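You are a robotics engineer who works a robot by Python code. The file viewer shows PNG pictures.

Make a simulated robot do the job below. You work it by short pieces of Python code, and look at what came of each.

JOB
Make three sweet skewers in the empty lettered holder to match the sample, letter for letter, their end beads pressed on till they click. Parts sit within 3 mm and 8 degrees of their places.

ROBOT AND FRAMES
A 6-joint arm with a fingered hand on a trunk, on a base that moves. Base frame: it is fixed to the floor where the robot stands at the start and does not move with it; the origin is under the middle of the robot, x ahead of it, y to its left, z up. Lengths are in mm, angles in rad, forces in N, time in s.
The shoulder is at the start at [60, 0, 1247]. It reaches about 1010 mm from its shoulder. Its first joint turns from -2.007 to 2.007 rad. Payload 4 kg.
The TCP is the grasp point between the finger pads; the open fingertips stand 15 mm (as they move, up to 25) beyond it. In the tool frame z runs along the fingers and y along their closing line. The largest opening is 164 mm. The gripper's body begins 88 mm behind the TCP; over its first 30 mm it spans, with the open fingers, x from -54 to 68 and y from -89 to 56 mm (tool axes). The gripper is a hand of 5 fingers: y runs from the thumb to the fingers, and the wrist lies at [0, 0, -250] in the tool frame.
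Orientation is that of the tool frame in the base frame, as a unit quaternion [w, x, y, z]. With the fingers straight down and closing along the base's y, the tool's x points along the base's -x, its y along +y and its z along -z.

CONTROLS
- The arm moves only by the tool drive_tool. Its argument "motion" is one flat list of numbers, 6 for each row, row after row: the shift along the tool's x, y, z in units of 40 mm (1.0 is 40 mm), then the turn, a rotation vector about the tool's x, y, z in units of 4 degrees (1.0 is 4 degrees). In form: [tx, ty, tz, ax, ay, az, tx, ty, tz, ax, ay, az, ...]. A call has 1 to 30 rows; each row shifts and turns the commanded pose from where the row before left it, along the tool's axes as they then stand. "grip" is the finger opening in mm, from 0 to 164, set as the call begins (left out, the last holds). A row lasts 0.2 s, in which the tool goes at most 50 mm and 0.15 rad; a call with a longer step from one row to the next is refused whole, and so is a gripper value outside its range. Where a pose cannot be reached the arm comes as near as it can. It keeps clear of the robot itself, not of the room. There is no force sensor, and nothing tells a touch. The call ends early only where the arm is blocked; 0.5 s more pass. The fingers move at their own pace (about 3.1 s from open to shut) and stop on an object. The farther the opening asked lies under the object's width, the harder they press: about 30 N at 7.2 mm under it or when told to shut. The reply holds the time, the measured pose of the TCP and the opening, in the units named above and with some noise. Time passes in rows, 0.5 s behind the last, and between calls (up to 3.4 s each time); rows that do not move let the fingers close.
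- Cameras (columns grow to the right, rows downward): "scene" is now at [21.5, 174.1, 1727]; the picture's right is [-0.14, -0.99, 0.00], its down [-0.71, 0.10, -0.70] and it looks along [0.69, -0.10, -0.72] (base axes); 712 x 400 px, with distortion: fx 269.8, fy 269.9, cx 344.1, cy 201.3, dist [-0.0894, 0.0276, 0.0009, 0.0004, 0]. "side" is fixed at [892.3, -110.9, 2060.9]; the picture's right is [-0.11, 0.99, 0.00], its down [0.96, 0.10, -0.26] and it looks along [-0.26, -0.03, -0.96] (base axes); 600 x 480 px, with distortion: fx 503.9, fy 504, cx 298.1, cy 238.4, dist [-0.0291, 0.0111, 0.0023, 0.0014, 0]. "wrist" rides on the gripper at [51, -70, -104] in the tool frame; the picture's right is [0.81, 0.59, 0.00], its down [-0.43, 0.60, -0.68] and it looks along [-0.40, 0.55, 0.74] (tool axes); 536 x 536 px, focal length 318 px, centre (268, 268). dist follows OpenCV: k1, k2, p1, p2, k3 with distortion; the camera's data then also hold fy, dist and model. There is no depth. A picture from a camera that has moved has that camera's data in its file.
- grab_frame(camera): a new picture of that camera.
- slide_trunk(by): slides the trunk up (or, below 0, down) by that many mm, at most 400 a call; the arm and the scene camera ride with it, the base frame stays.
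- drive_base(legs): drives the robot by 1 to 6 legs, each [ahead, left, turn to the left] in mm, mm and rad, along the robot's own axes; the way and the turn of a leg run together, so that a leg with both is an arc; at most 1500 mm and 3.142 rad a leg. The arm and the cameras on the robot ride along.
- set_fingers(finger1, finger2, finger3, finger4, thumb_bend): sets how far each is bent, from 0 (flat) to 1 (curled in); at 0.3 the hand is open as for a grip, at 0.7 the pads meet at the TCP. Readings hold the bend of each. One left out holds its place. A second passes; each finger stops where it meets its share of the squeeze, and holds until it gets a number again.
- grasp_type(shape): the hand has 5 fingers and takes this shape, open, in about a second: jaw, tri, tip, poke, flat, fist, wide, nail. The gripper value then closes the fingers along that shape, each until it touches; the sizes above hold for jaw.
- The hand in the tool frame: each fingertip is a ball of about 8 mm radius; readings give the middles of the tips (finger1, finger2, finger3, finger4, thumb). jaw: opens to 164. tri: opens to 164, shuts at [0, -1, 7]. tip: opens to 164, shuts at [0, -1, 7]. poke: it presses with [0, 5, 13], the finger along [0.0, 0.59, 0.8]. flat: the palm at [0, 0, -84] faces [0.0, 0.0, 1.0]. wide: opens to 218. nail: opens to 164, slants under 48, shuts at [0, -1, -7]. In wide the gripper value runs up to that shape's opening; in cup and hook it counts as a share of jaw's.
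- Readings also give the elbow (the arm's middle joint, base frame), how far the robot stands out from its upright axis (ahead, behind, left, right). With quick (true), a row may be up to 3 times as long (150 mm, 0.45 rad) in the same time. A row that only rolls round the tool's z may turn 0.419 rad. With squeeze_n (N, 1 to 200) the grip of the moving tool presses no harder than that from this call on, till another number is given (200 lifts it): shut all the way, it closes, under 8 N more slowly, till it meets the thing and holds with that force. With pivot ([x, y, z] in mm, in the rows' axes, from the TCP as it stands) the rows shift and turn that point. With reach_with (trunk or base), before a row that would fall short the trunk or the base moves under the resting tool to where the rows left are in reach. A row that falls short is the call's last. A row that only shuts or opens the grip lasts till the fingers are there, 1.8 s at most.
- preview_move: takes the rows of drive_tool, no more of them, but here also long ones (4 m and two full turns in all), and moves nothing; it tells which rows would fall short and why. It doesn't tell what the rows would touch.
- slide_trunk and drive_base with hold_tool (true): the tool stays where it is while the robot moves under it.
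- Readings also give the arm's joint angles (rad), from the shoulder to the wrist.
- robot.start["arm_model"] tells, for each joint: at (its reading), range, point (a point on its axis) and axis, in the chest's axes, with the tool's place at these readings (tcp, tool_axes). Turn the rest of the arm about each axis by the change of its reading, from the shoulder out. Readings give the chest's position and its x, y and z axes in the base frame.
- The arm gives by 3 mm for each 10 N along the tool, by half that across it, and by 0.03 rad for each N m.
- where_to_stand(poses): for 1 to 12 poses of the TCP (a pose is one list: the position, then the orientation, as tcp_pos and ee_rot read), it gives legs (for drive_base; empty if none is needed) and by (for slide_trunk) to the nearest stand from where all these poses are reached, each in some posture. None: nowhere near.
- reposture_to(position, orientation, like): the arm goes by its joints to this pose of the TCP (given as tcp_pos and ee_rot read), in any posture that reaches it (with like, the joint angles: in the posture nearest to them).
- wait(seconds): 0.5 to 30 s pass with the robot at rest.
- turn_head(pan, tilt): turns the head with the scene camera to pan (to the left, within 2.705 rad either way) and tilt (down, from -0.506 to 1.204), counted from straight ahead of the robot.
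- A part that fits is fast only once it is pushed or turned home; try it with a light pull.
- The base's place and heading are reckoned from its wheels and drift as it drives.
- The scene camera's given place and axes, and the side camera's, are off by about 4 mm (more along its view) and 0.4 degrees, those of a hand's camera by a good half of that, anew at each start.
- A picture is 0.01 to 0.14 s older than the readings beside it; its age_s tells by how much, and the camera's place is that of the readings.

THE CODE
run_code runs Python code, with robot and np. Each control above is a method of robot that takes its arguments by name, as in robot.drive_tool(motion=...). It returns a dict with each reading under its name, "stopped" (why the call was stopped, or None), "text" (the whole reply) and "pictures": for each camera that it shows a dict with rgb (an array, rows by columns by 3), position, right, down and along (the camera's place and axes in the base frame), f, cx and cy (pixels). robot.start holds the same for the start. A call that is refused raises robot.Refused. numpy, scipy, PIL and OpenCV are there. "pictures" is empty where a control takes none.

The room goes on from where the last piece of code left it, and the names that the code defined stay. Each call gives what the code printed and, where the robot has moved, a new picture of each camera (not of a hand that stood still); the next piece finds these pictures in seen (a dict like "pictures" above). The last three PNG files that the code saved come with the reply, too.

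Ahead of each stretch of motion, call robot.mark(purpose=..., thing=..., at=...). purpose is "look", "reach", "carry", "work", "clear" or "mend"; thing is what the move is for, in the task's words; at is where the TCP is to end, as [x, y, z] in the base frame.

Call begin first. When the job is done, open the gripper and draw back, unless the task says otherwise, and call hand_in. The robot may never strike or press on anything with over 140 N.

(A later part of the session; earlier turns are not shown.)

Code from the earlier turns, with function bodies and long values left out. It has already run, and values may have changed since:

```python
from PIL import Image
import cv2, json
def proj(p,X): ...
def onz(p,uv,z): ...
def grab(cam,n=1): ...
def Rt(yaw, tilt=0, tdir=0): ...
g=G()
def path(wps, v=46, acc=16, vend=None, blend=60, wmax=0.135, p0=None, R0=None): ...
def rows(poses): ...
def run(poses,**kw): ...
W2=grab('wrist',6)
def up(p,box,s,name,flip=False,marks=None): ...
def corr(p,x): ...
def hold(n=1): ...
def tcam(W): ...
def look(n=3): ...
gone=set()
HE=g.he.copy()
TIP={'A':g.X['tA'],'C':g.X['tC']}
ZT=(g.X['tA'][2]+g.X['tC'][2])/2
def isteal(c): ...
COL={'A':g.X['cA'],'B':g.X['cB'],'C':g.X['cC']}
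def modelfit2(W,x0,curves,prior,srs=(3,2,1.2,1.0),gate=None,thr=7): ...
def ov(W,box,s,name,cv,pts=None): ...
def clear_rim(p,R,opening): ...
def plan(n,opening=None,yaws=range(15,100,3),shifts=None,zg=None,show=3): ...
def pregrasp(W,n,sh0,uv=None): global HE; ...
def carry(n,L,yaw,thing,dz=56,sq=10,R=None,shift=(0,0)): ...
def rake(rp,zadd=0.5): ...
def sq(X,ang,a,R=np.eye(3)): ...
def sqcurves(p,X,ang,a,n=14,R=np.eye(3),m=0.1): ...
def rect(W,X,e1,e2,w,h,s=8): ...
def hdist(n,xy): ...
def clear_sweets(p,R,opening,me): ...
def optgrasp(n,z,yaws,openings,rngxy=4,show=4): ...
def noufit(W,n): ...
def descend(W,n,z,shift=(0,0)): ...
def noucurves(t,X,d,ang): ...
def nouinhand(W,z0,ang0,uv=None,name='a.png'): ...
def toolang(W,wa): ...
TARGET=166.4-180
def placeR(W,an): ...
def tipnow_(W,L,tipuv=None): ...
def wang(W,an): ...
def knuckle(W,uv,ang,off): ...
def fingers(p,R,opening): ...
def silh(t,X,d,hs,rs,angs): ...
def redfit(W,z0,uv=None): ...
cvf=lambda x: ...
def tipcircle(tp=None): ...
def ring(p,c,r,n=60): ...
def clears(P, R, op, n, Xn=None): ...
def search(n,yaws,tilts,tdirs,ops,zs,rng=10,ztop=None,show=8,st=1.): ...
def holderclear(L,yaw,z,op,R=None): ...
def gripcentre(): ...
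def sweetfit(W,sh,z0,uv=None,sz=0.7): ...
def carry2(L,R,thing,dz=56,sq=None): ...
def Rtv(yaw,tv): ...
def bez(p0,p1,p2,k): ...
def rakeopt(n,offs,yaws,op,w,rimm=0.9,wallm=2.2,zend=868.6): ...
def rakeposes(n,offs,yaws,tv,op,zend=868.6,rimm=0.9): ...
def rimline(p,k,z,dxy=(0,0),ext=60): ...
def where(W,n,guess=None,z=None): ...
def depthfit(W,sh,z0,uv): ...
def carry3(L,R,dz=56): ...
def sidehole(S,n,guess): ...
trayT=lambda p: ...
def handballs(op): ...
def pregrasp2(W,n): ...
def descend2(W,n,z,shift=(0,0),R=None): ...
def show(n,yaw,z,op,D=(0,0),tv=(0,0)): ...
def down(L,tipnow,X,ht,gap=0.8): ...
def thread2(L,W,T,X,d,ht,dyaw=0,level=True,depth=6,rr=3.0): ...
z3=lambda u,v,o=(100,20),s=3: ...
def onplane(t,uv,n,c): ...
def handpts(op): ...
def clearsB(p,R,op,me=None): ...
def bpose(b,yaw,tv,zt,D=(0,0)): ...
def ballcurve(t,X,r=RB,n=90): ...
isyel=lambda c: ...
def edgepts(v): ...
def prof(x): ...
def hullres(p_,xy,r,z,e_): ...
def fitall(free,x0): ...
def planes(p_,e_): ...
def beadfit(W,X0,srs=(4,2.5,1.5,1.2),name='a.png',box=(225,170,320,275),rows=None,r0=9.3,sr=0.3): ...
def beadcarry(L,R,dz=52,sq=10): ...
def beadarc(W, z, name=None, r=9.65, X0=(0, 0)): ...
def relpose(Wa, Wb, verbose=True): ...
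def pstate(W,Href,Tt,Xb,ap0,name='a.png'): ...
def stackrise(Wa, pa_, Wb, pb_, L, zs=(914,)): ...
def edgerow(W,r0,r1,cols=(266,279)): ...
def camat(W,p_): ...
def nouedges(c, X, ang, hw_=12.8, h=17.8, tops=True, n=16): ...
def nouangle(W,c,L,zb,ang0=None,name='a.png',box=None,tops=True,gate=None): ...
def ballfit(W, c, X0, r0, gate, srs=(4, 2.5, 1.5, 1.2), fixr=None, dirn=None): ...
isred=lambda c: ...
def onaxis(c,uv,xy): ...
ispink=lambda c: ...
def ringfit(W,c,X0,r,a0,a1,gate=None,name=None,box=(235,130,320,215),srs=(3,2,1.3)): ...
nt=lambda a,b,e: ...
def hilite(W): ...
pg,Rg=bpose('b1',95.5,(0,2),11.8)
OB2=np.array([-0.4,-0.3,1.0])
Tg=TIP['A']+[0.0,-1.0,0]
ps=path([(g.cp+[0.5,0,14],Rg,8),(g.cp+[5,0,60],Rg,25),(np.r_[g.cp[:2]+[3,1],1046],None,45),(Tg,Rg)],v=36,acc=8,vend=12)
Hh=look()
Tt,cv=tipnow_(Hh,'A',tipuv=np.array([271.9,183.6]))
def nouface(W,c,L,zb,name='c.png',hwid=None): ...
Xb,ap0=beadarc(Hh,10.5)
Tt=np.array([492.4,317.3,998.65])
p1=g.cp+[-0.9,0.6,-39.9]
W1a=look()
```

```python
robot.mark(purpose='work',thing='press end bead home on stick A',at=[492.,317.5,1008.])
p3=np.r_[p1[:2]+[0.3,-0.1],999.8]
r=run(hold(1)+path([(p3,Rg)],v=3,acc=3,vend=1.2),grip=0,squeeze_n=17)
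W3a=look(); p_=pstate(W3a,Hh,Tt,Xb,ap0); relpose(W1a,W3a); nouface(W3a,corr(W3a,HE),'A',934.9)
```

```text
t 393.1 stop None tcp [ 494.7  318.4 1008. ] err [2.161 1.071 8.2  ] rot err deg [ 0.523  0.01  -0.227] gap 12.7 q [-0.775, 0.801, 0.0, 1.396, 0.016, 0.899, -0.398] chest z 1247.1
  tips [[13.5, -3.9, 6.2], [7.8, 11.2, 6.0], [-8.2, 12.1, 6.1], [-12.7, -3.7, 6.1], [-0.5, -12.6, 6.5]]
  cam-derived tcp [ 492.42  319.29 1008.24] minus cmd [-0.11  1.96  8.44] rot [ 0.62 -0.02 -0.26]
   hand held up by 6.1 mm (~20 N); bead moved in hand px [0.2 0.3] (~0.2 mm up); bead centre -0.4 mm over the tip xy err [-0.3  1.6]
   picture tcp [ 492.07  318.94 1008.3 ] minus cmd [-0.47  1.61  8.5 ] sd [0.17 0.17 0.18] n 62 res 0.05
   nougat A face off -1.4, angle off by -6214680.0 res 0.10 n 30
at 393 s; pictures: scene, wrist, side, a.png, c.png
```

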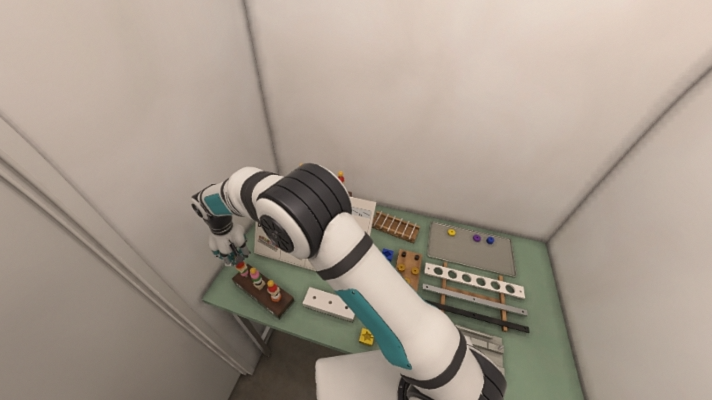

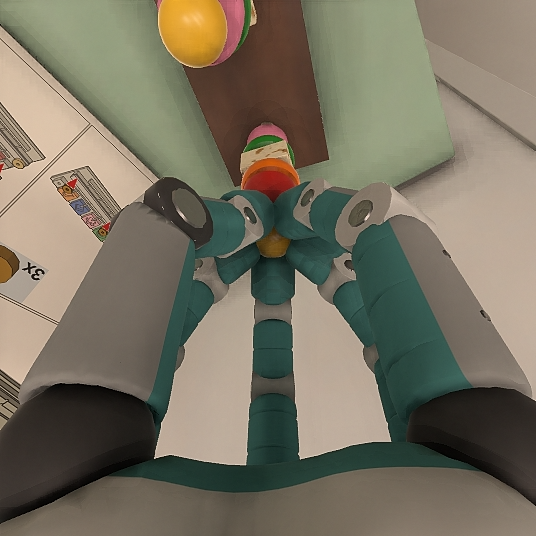

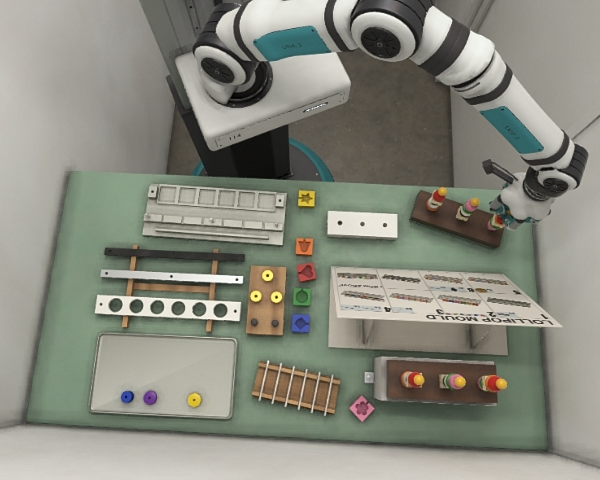

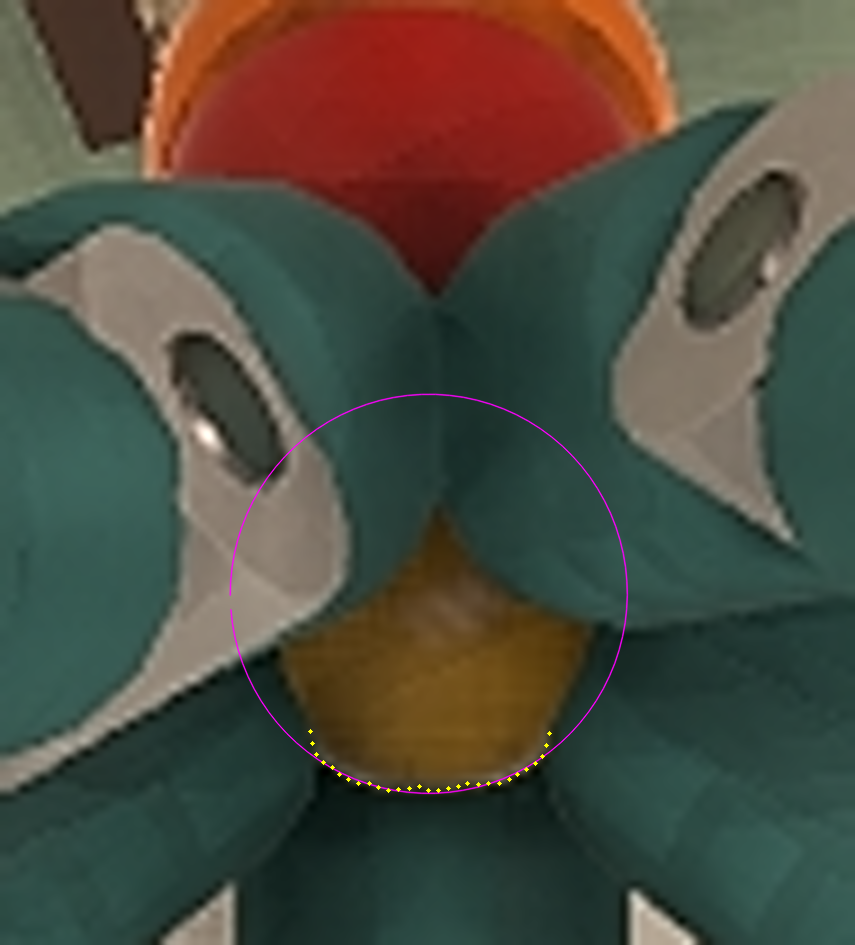

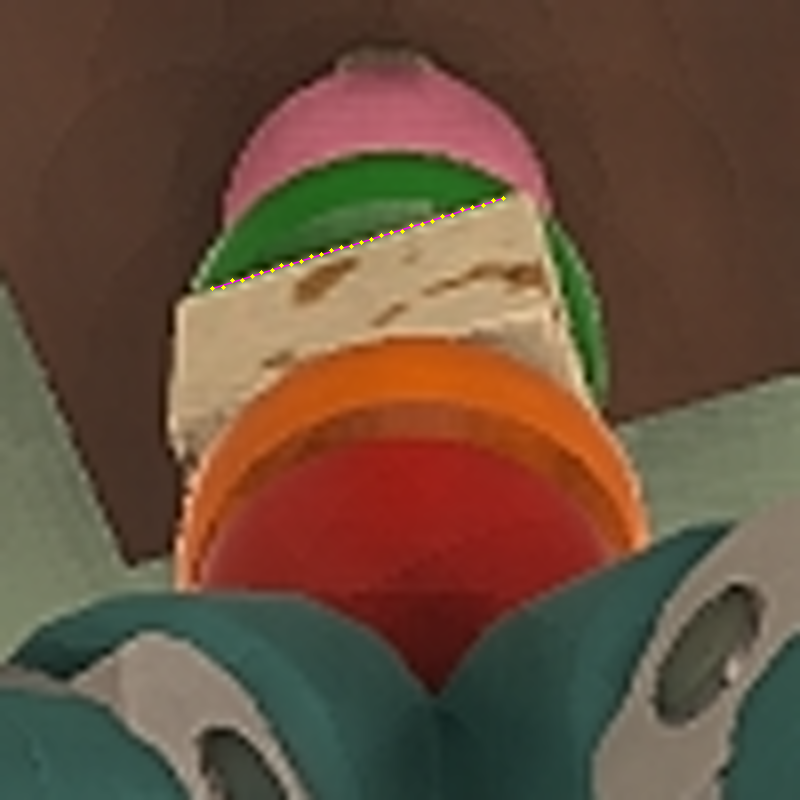

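```python
robot.mark(purpose='work',thing='light pull on end bead of A',at=[492.3,317.8,1012.])
p5=np.r_[p3[:2]+[0,0.3],1010.8]
r=run(path([(p5,Rg)],v=4,acc=3,vend=2),grip=0,squeeze_n=10)
W5a=look(); p5_=pstate(W5a,Hh,Tt,Xb,ap0); print((nouface(W5a,corr(W5a,HE),'A',934.9+3.5)+180)%360-180)
Image.fromarray(np.hstack([np.array(Image.fromarray(V['rgb'][100:270,220:320]).resize((500,850),Image.BICUBIC)) for V in (W1a,W3a,W5a)])).save('b.png')
```

```text
t 394.6 stop None tcp [ 491.8  319.  1012.8] err [-0.739  1.371  2.   ] rot err deg [ 0.18  -0.004 -0.342] gap 12.0 q [-0.775, 0.792, 0.0, 1.4, 0.016, 0.911, -0.396] chest z 1247.0
  tips [[13.5, -3.9, 6.2], [7.8, 11.2, 6.0], [-8.2, 12.1, 6.1], [-12.7, -3.7, 6.1], [-0.5, -12.6, 6.5]]
  cam-derived tcp [ 491.04  317.69 1012.06] minus cmd [-1.5   0.06  1.26] rot [ 0.24  0.05 -0.29]
   hand held up by -1.6 mm (~-5 N); bead moved in hand px [ 0.4 -1.4] (~-1.0 mm up); bead centre 1.6 mm over the tip xy err [-1.6  0.5]
   nougat A face off -0.6, angle off by 0.5 res 0.10 n 29
0.4640082266846264
at 395 s; pictures: scene, wrist, side, a.png, c.png, b.png
```

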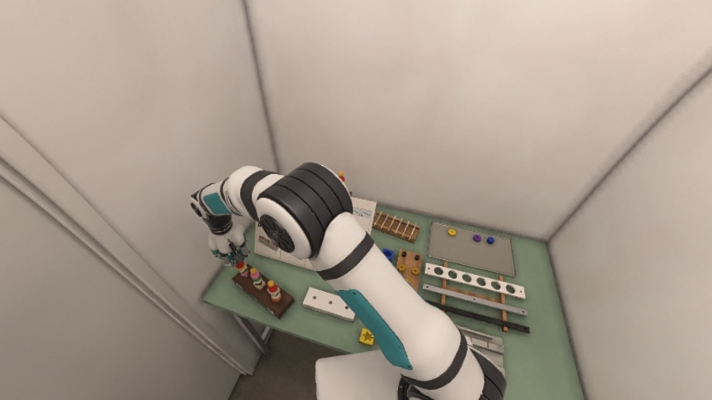

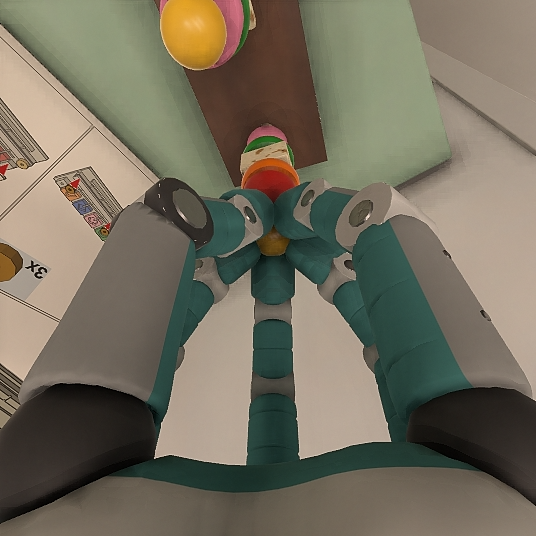

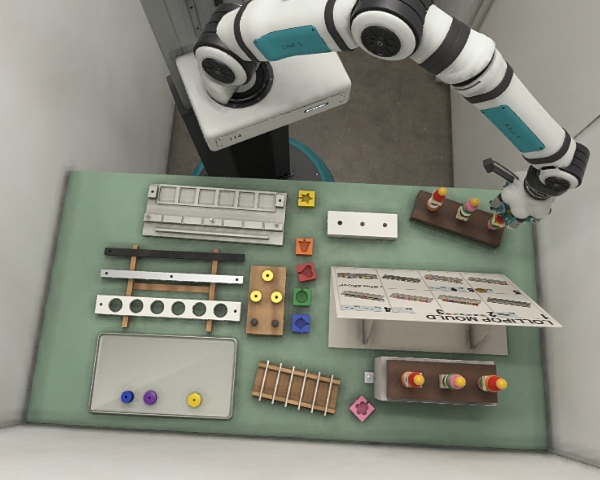

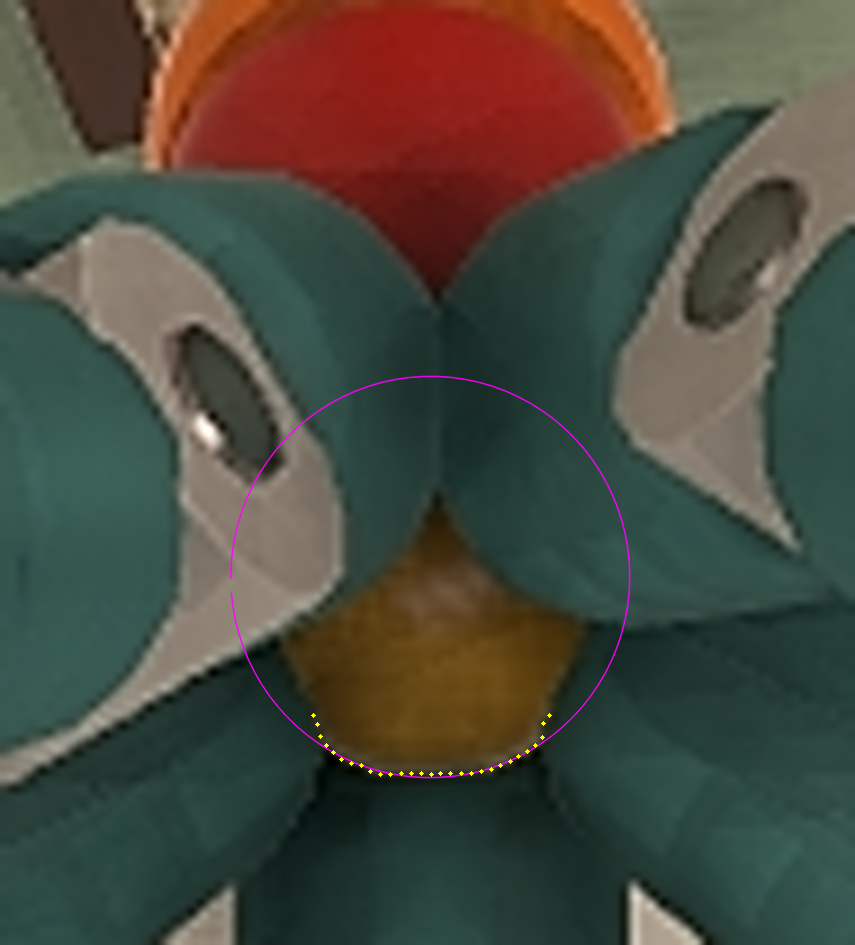

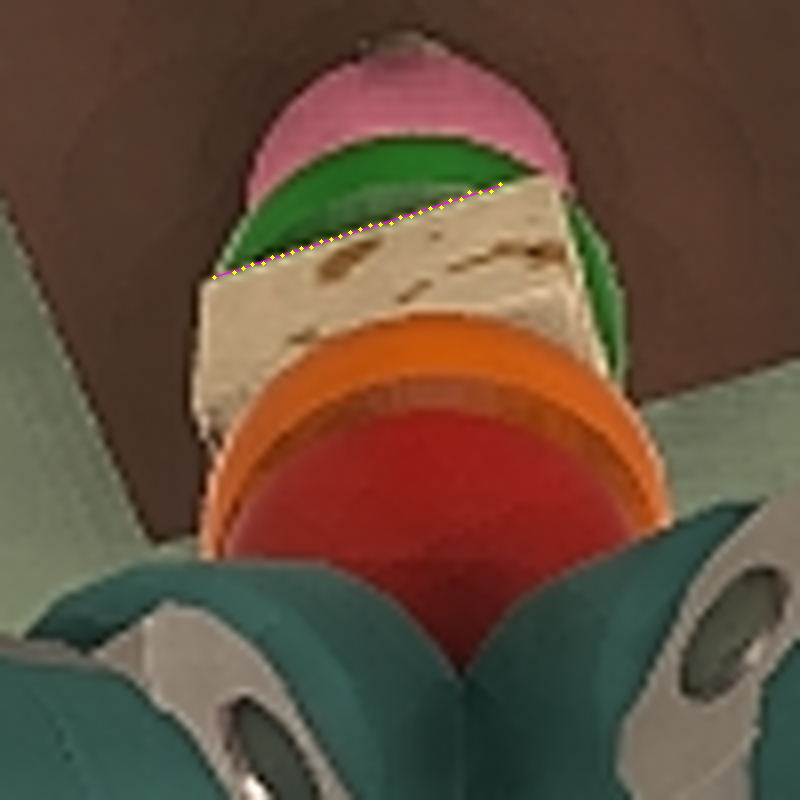

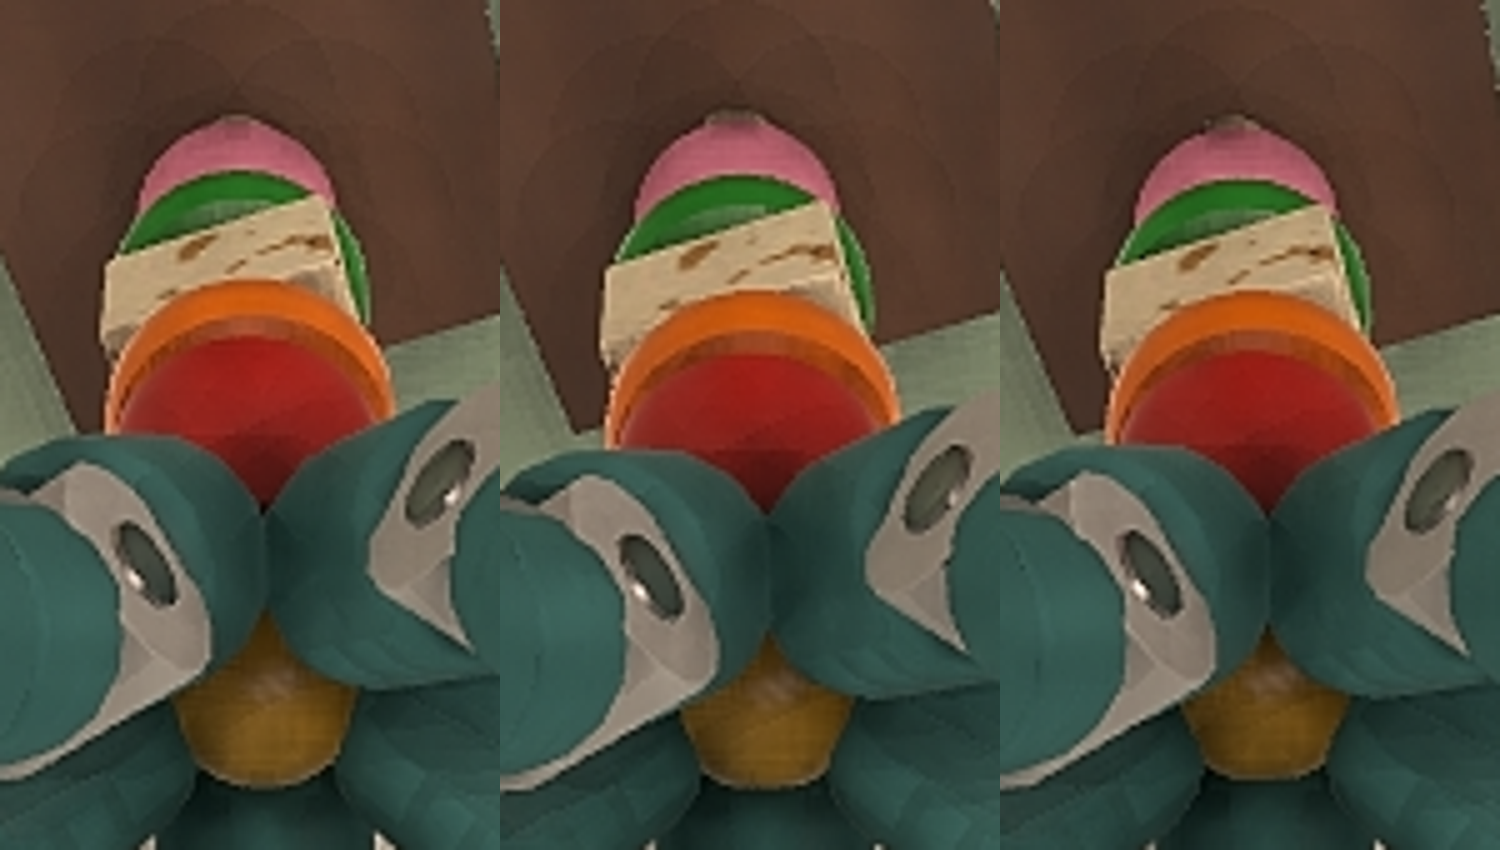

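```python
robot.mark(purpose='work',thing='seat skewer A in the holder',at=[492.3,317.8,1008.])
r=run(path([(np.r_[p5[:2]+[0.3,0],1005.2],Rg)],v=3,acc=3,vend=2))
W6a=look(); p6_=pstate(W6a,Hh,Tt,Xb,ap0); print((nouface(W6a,corr(W6a,HE),'A',934.9)+180)%360-180)
```

```text
t 395.6 stop None tcp [ 492.2  318.2 1007.9] err [-0.639  0.571  2.7  ] rot err deg [ 0.294  0.001 -0.342] gap 12.5 q [-0.775, 0.796, 0.0, 1.401, 0.016, 0.904, -0.398] chest z 1247.2
  tips [[13.5, -3.9, 6.2], [7.8, 11.2, 6.0], [-8.2, 12.1, 6.1], [-12.7, -3.7, 6.1], [-0.5, -12.6, 6.5]]
  cam-derived tcp [ 491.72  317.39 1009.67] minus cmd [-1.11 -0.24  4.47] rot [ 0.3   0.02 -0.32]
   hand held up by 1.6 mm (~5 N); bead moved in hand px [ 0.1 -0.6] (~-0.5 mm up); bead centre -0.3 mm over the tip xy err [-1.5  0.6]
   nougat A face off -0.3, angle off by 0.0 res 0.12 n 30
0.03979495013371093
at 396 s; pictures: scene, wrist, side, a.png, c.png
```

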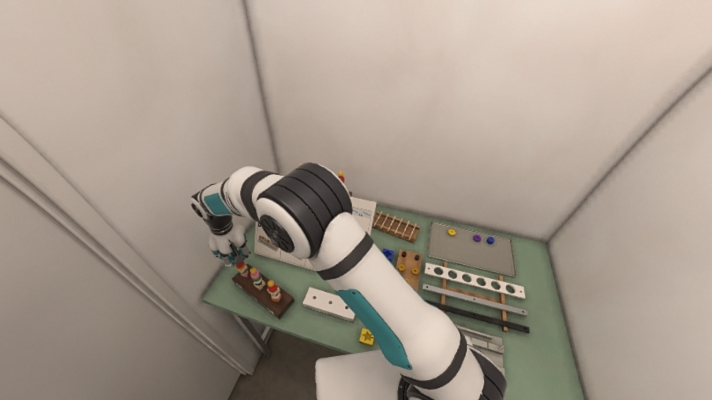

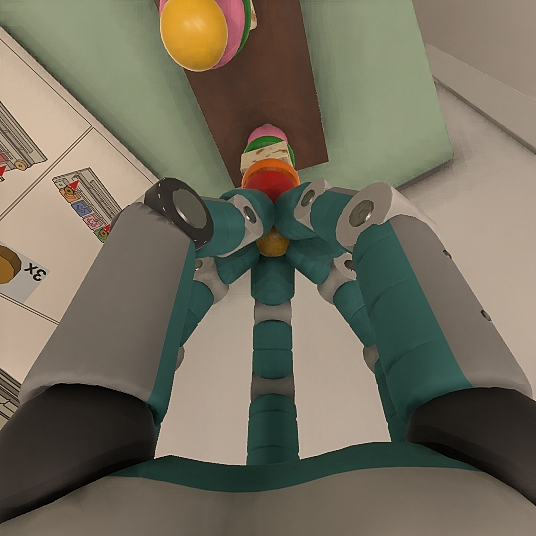

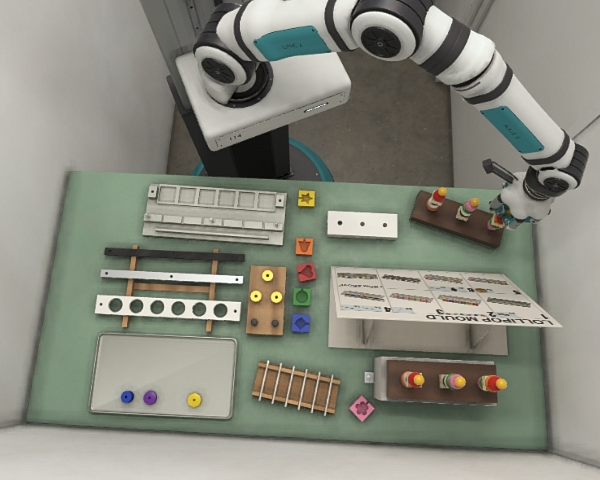

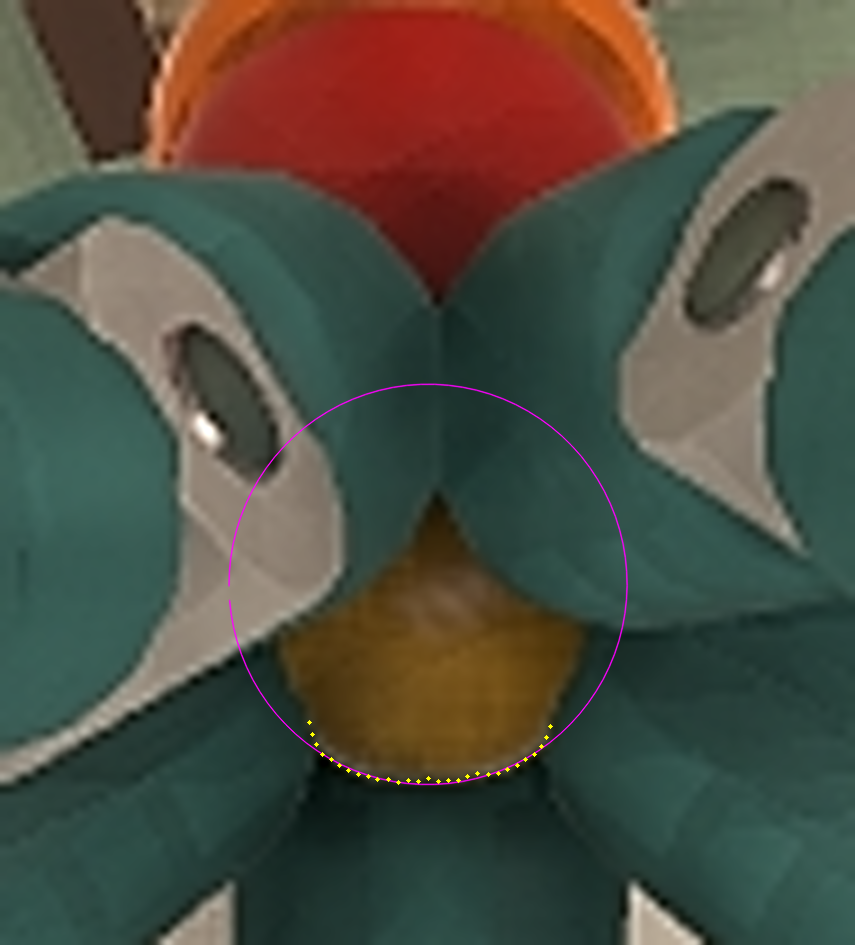

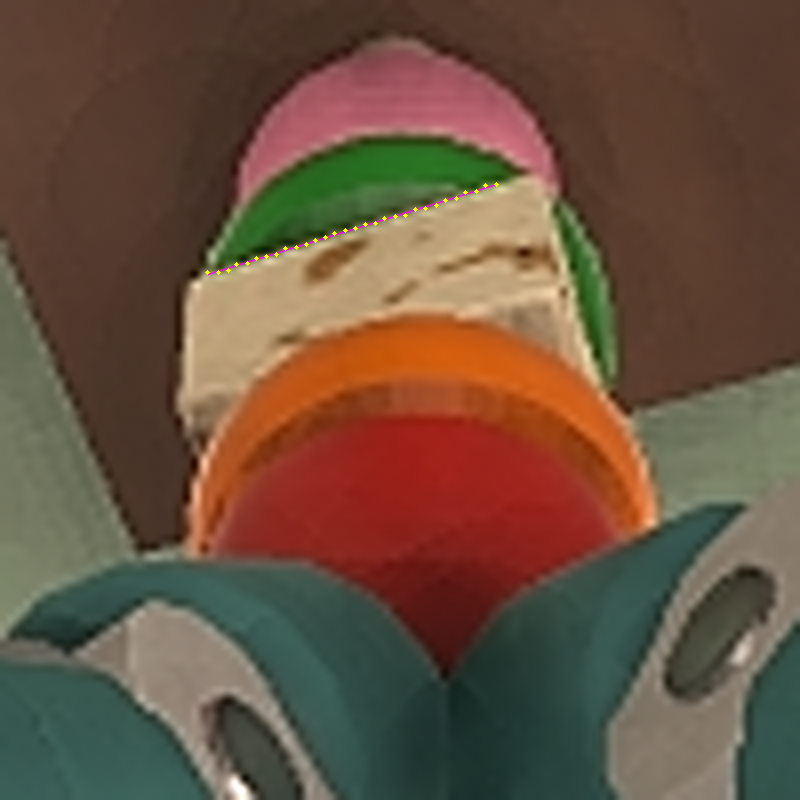

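```python
pf=np.array([365,195,1100.]); Rf=Rt(55); tc=tcam(W6a)
for L in 'ABC': print(L,proj(tc,Rf.T@(TIP[L]-pf)).round(0),proj(tc,Rf.T@(np.r_[TIP[L][:2],884]-pf)).round(0))
ps=hold(1)+path([(np.r_[g.cp[:2],1065],Rg,35),(pf,Rf)],v=40,acc=14,vend=12)
for i,(p_,R_) in enumerate(ps): print(p_.round(0),clearsB(p_,R_,min(150,13+53*0.2*(i+2.3)))['skewer'])
print(robot.preview_move(motion=rows(ps))['text'][:120])
```

```text
A [345. 310.] [329. 240.]
B [283. 282.] [279. 213.]
C [208. 247.] [222. 181.]
[ 493.  318. 1005.] -0.0
[ 493.  318. 1012.] 5.3
[ 493.  318. 1031.] 18.0
[ 486.  311. 1059.] 38.9
[ 471.  297. 1071.] 49.1
[ 451.  278. 1076.] 56.3
[ 431.  258. 1082.] 61.2
[ 411.  239. 1087.] 67.2
[ 392.  220. 1093.] 72.1
[ 377.  207. 1097.] 77.9
[ 368.  198. 1099.] 81.5
[ 365.  195. 1100.] 82.7
every row is in reach
fingertips at the last pose, as now bent (base frame): [[352.0, 200.0, 1095.0], [364.0, 209.0, 109
at 396 s; pictures: scene, wrist, side
```

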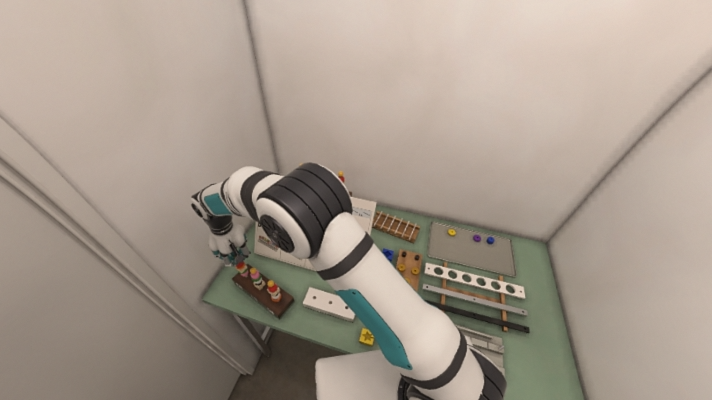

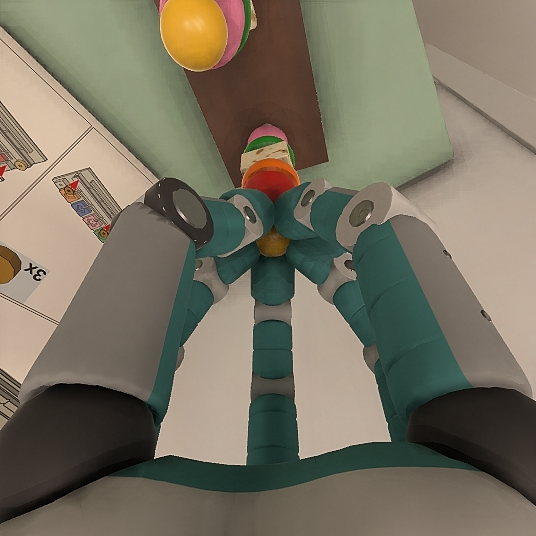

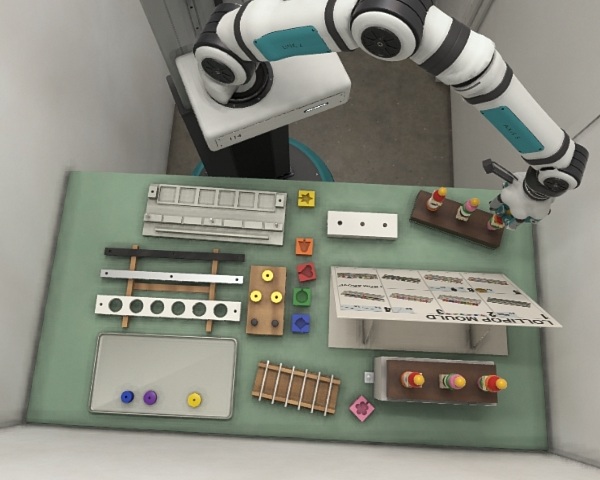

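```python
robot.mark(purpose='clear',thing='end bead on A',at=[float(v) for v in pf])
r=run(hold(1)+ps,grip=140)
WF=look(4); up(WF,(150,130,410,350),5,'a.png'); up(W2,(150,130,450,350),4,'b.png')
S=grab('side',4); up(S,(370,170,550,420),5,'c.png')
```

```text
t 401.3 stop None tcp [ 363.9  195.1 1101.6] err [-1.1  0.1  1.6] rot err deg [ 0.403 -0.247 -0.275] gap 140.0 q [-0.958, 0.321, 0.0, 1.911, -0.005, 0.902, 0.506] chest z 1246.8
  tips [[74.1, -24.4, 7.1], [46.6, 63.6, 7.2], [-45.6, 63.8, 7.5], [-73.6, -23.8, 6.8], [0.5, -77.7, 7.4]]
  cam-derived tcp [ 363.69  195.39 1100.67] minus cmd [-1.31  0.39  0.67] rot [ 0.36 -0.34 -0.26]
at 401 s; pictures: scene, wrist, side, a.png, b.png, c.png
```

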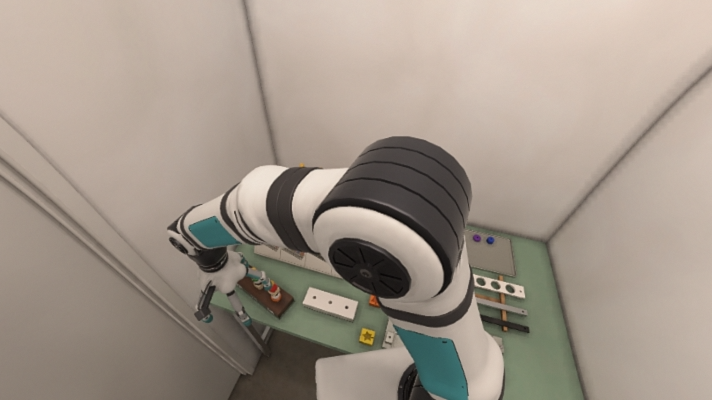

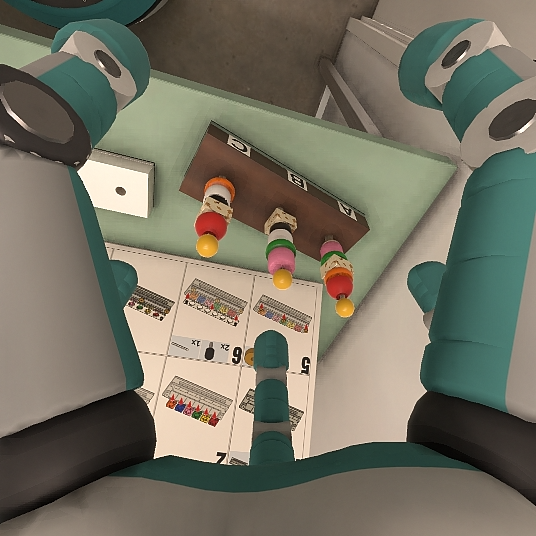

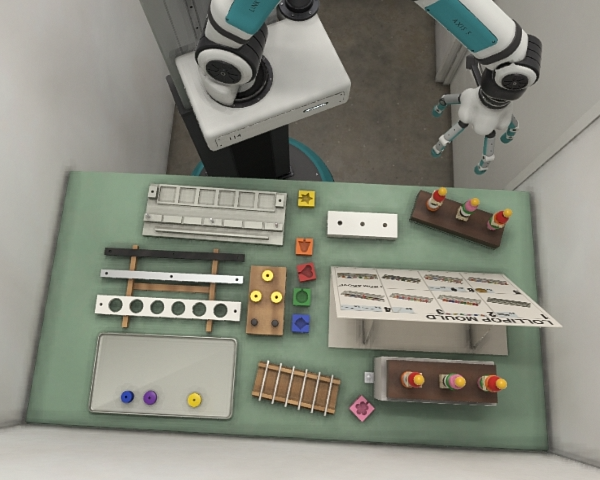

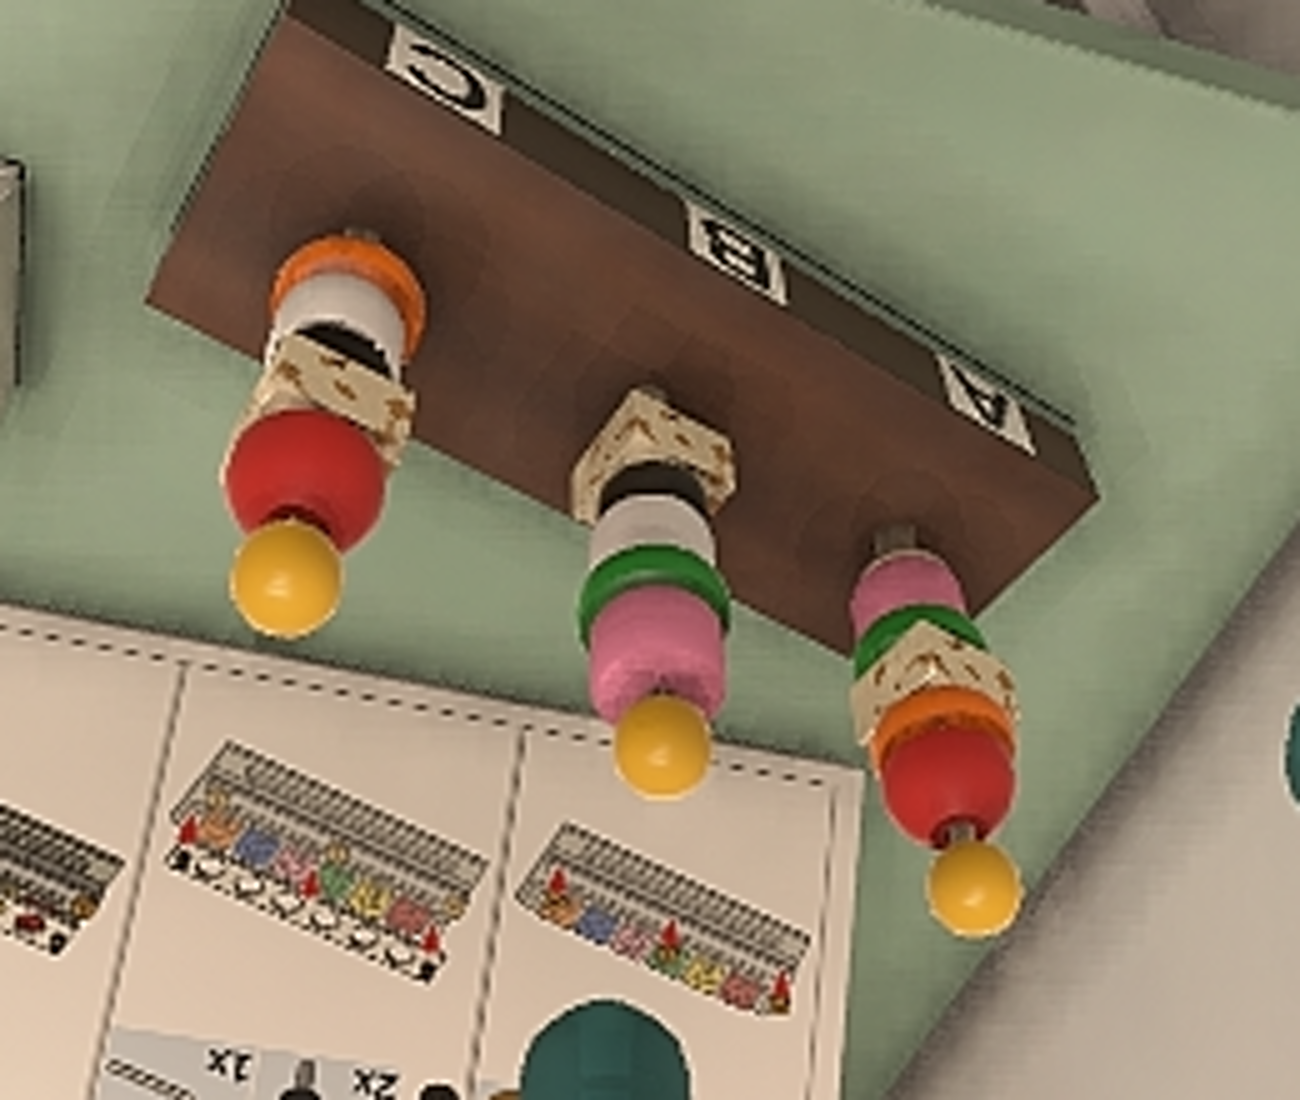

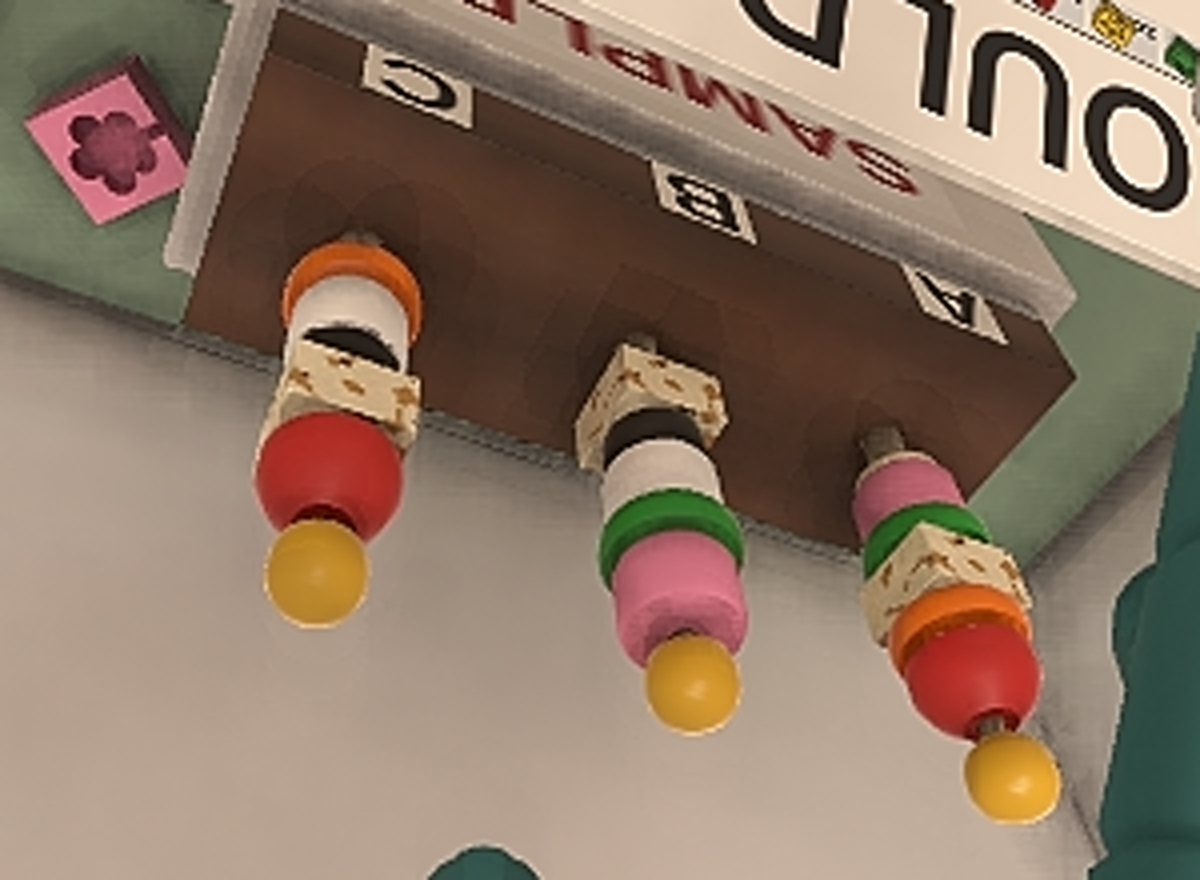

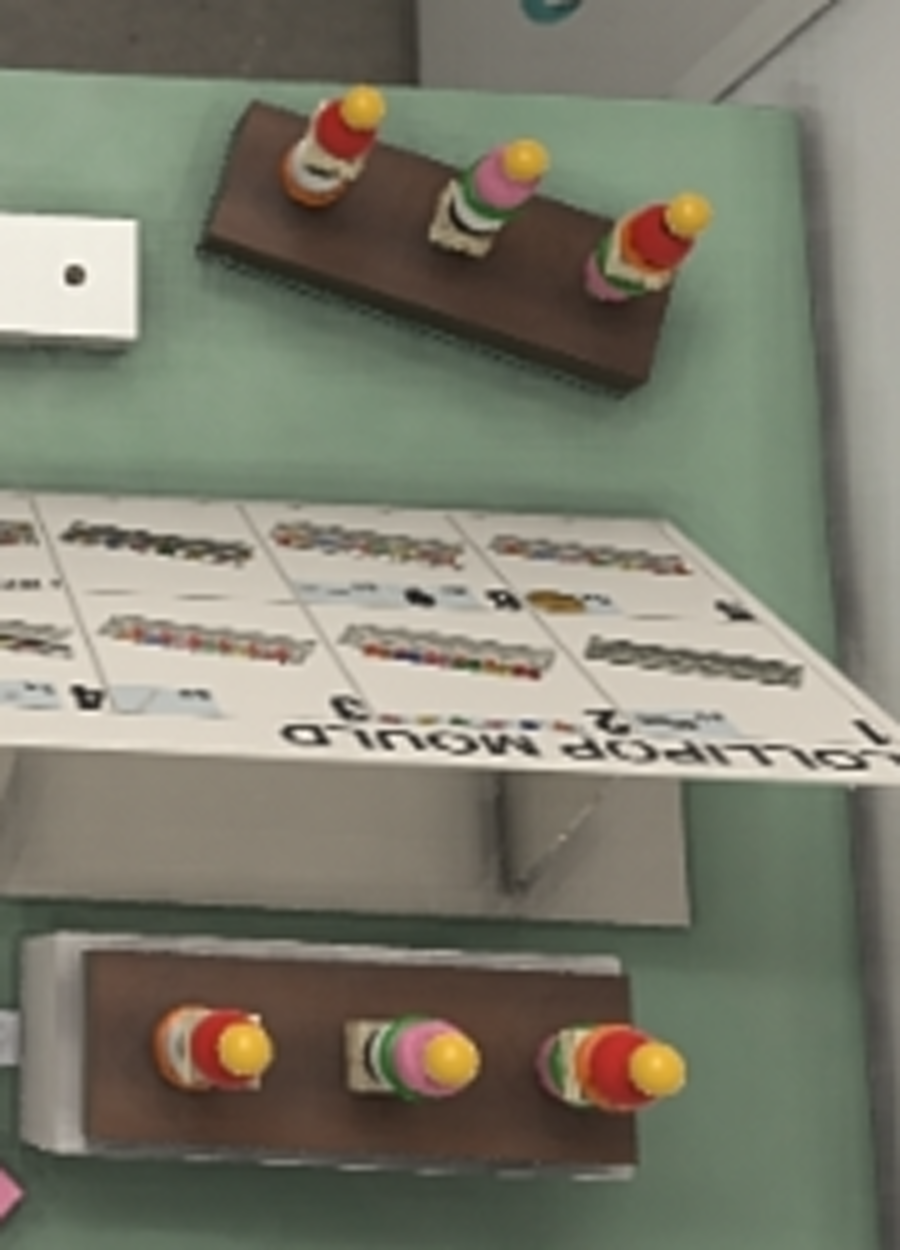

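```python
cF=corr(WF,HE)
def hts(W,c,corners,beads,zt,names):
    # holder top corners -> axis of each stick; bead height over the holder's top
    Q=np.array([onz(c,np.array(u,float),zt) for u in corners]); print('  edge lengths',np.round([np.linalg.norm(Q[i]-Q[i-1]) for i in range(1,len(Q))],1))
    e=(Q[2]-Q[1]); e/=np.linalg.norm(e); n=np.array([e[1],-e[0],0]); n*=np.sign(n@(Q[0]-Q[1])); mid=(Q[1]+Q[2])/2+n*np.linalg.norm(Q[0]-Q[1])/2
    for L,u,s in zip('CBA',beads,(-75,0,75)):
        xy=(mid+e*s)[:2]; X,r_,res,pts,cv=ballfit(W,c,onaxis(c,u,xy),9.2,lambda a,b,e_:isyel(a)^isyel(b)); print('  ',names,L,'bead over holder top %.1f, sideways off %.1f, r %.1f'%(X[2]-zt,np.linalg.norm(X[:2]-xy),r_))
f=lambda x,y:(150+x/5-.4,130+y/5-.4); s_=lambda x,y:(150+x/4-.4,130+y/4-.4)
hts(WF,cF,[f(146,300),f(283,12),f(1100,496)],[f(287,580),f(662,748),f(973,888)],884.2,'mine')
hts(W2,corr(W2,HE),[s_(183,328),s_(270,52),s_(1077,378)],[s_(316,572),s_(692,683),s_(1012,777)],994.0,'sample')
for L,zb in (('C',947.1),('B',904.9),('A',934.9)): print(L,(nouface(WF,cF,L,zb,name=L+'.png')+180)%360-180)
S0=robot.start['pictures']['side']['rgb']; S=grab('side',4)
d=np.abs(cv2.GaussianBlur(S0,(0,0),0.8).astype(int)-cv2.GaussianBlur(S['rgb'],(0,0),0.8).astype(int)).sum(2)
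Image.fromarray(np.vstack([S0[160:460],S['rgb'][160:460],np.dstack([np.clip(d*2,0,255).astype(np.uint8)[160:460]]*3)])).resize((900,1350),Image.BICUBIC).save('c.png')
```

```text
edge lengths [ 73.6 219.1]
   mine C bead over holder top 115.7, sideways off 0.2, r 8.9
   mine B bead over holder top 113.4, sideways off 0.1, r 9.0
   mine A bead over holder top 114.3, sideways off 0.5, r 9.2
  edge lengths [ 75.5 218.7]
   sample C bead over holder top 113.5, sideways off 0.6, r 8.7
   sample B bead over holder top 112.8, sideways off 0.4, r 9.0
   sample A bead over holder top 112.7, sideways off 0.1, r 9.1
   nougat C face off 0.5, angle off by -0.2 res 0.11 n 29
C -0.17446982683733836
   nougat B face off 1.6, angle off by 0.2 res 0.09 n 30
B 0.20991672909016756
   nougat A face off 0.3, angle off by 1.3 res 0.11 n 30
A 1.2596218343423118
at 401 s; pictures: B.png, A.png, c.png
```

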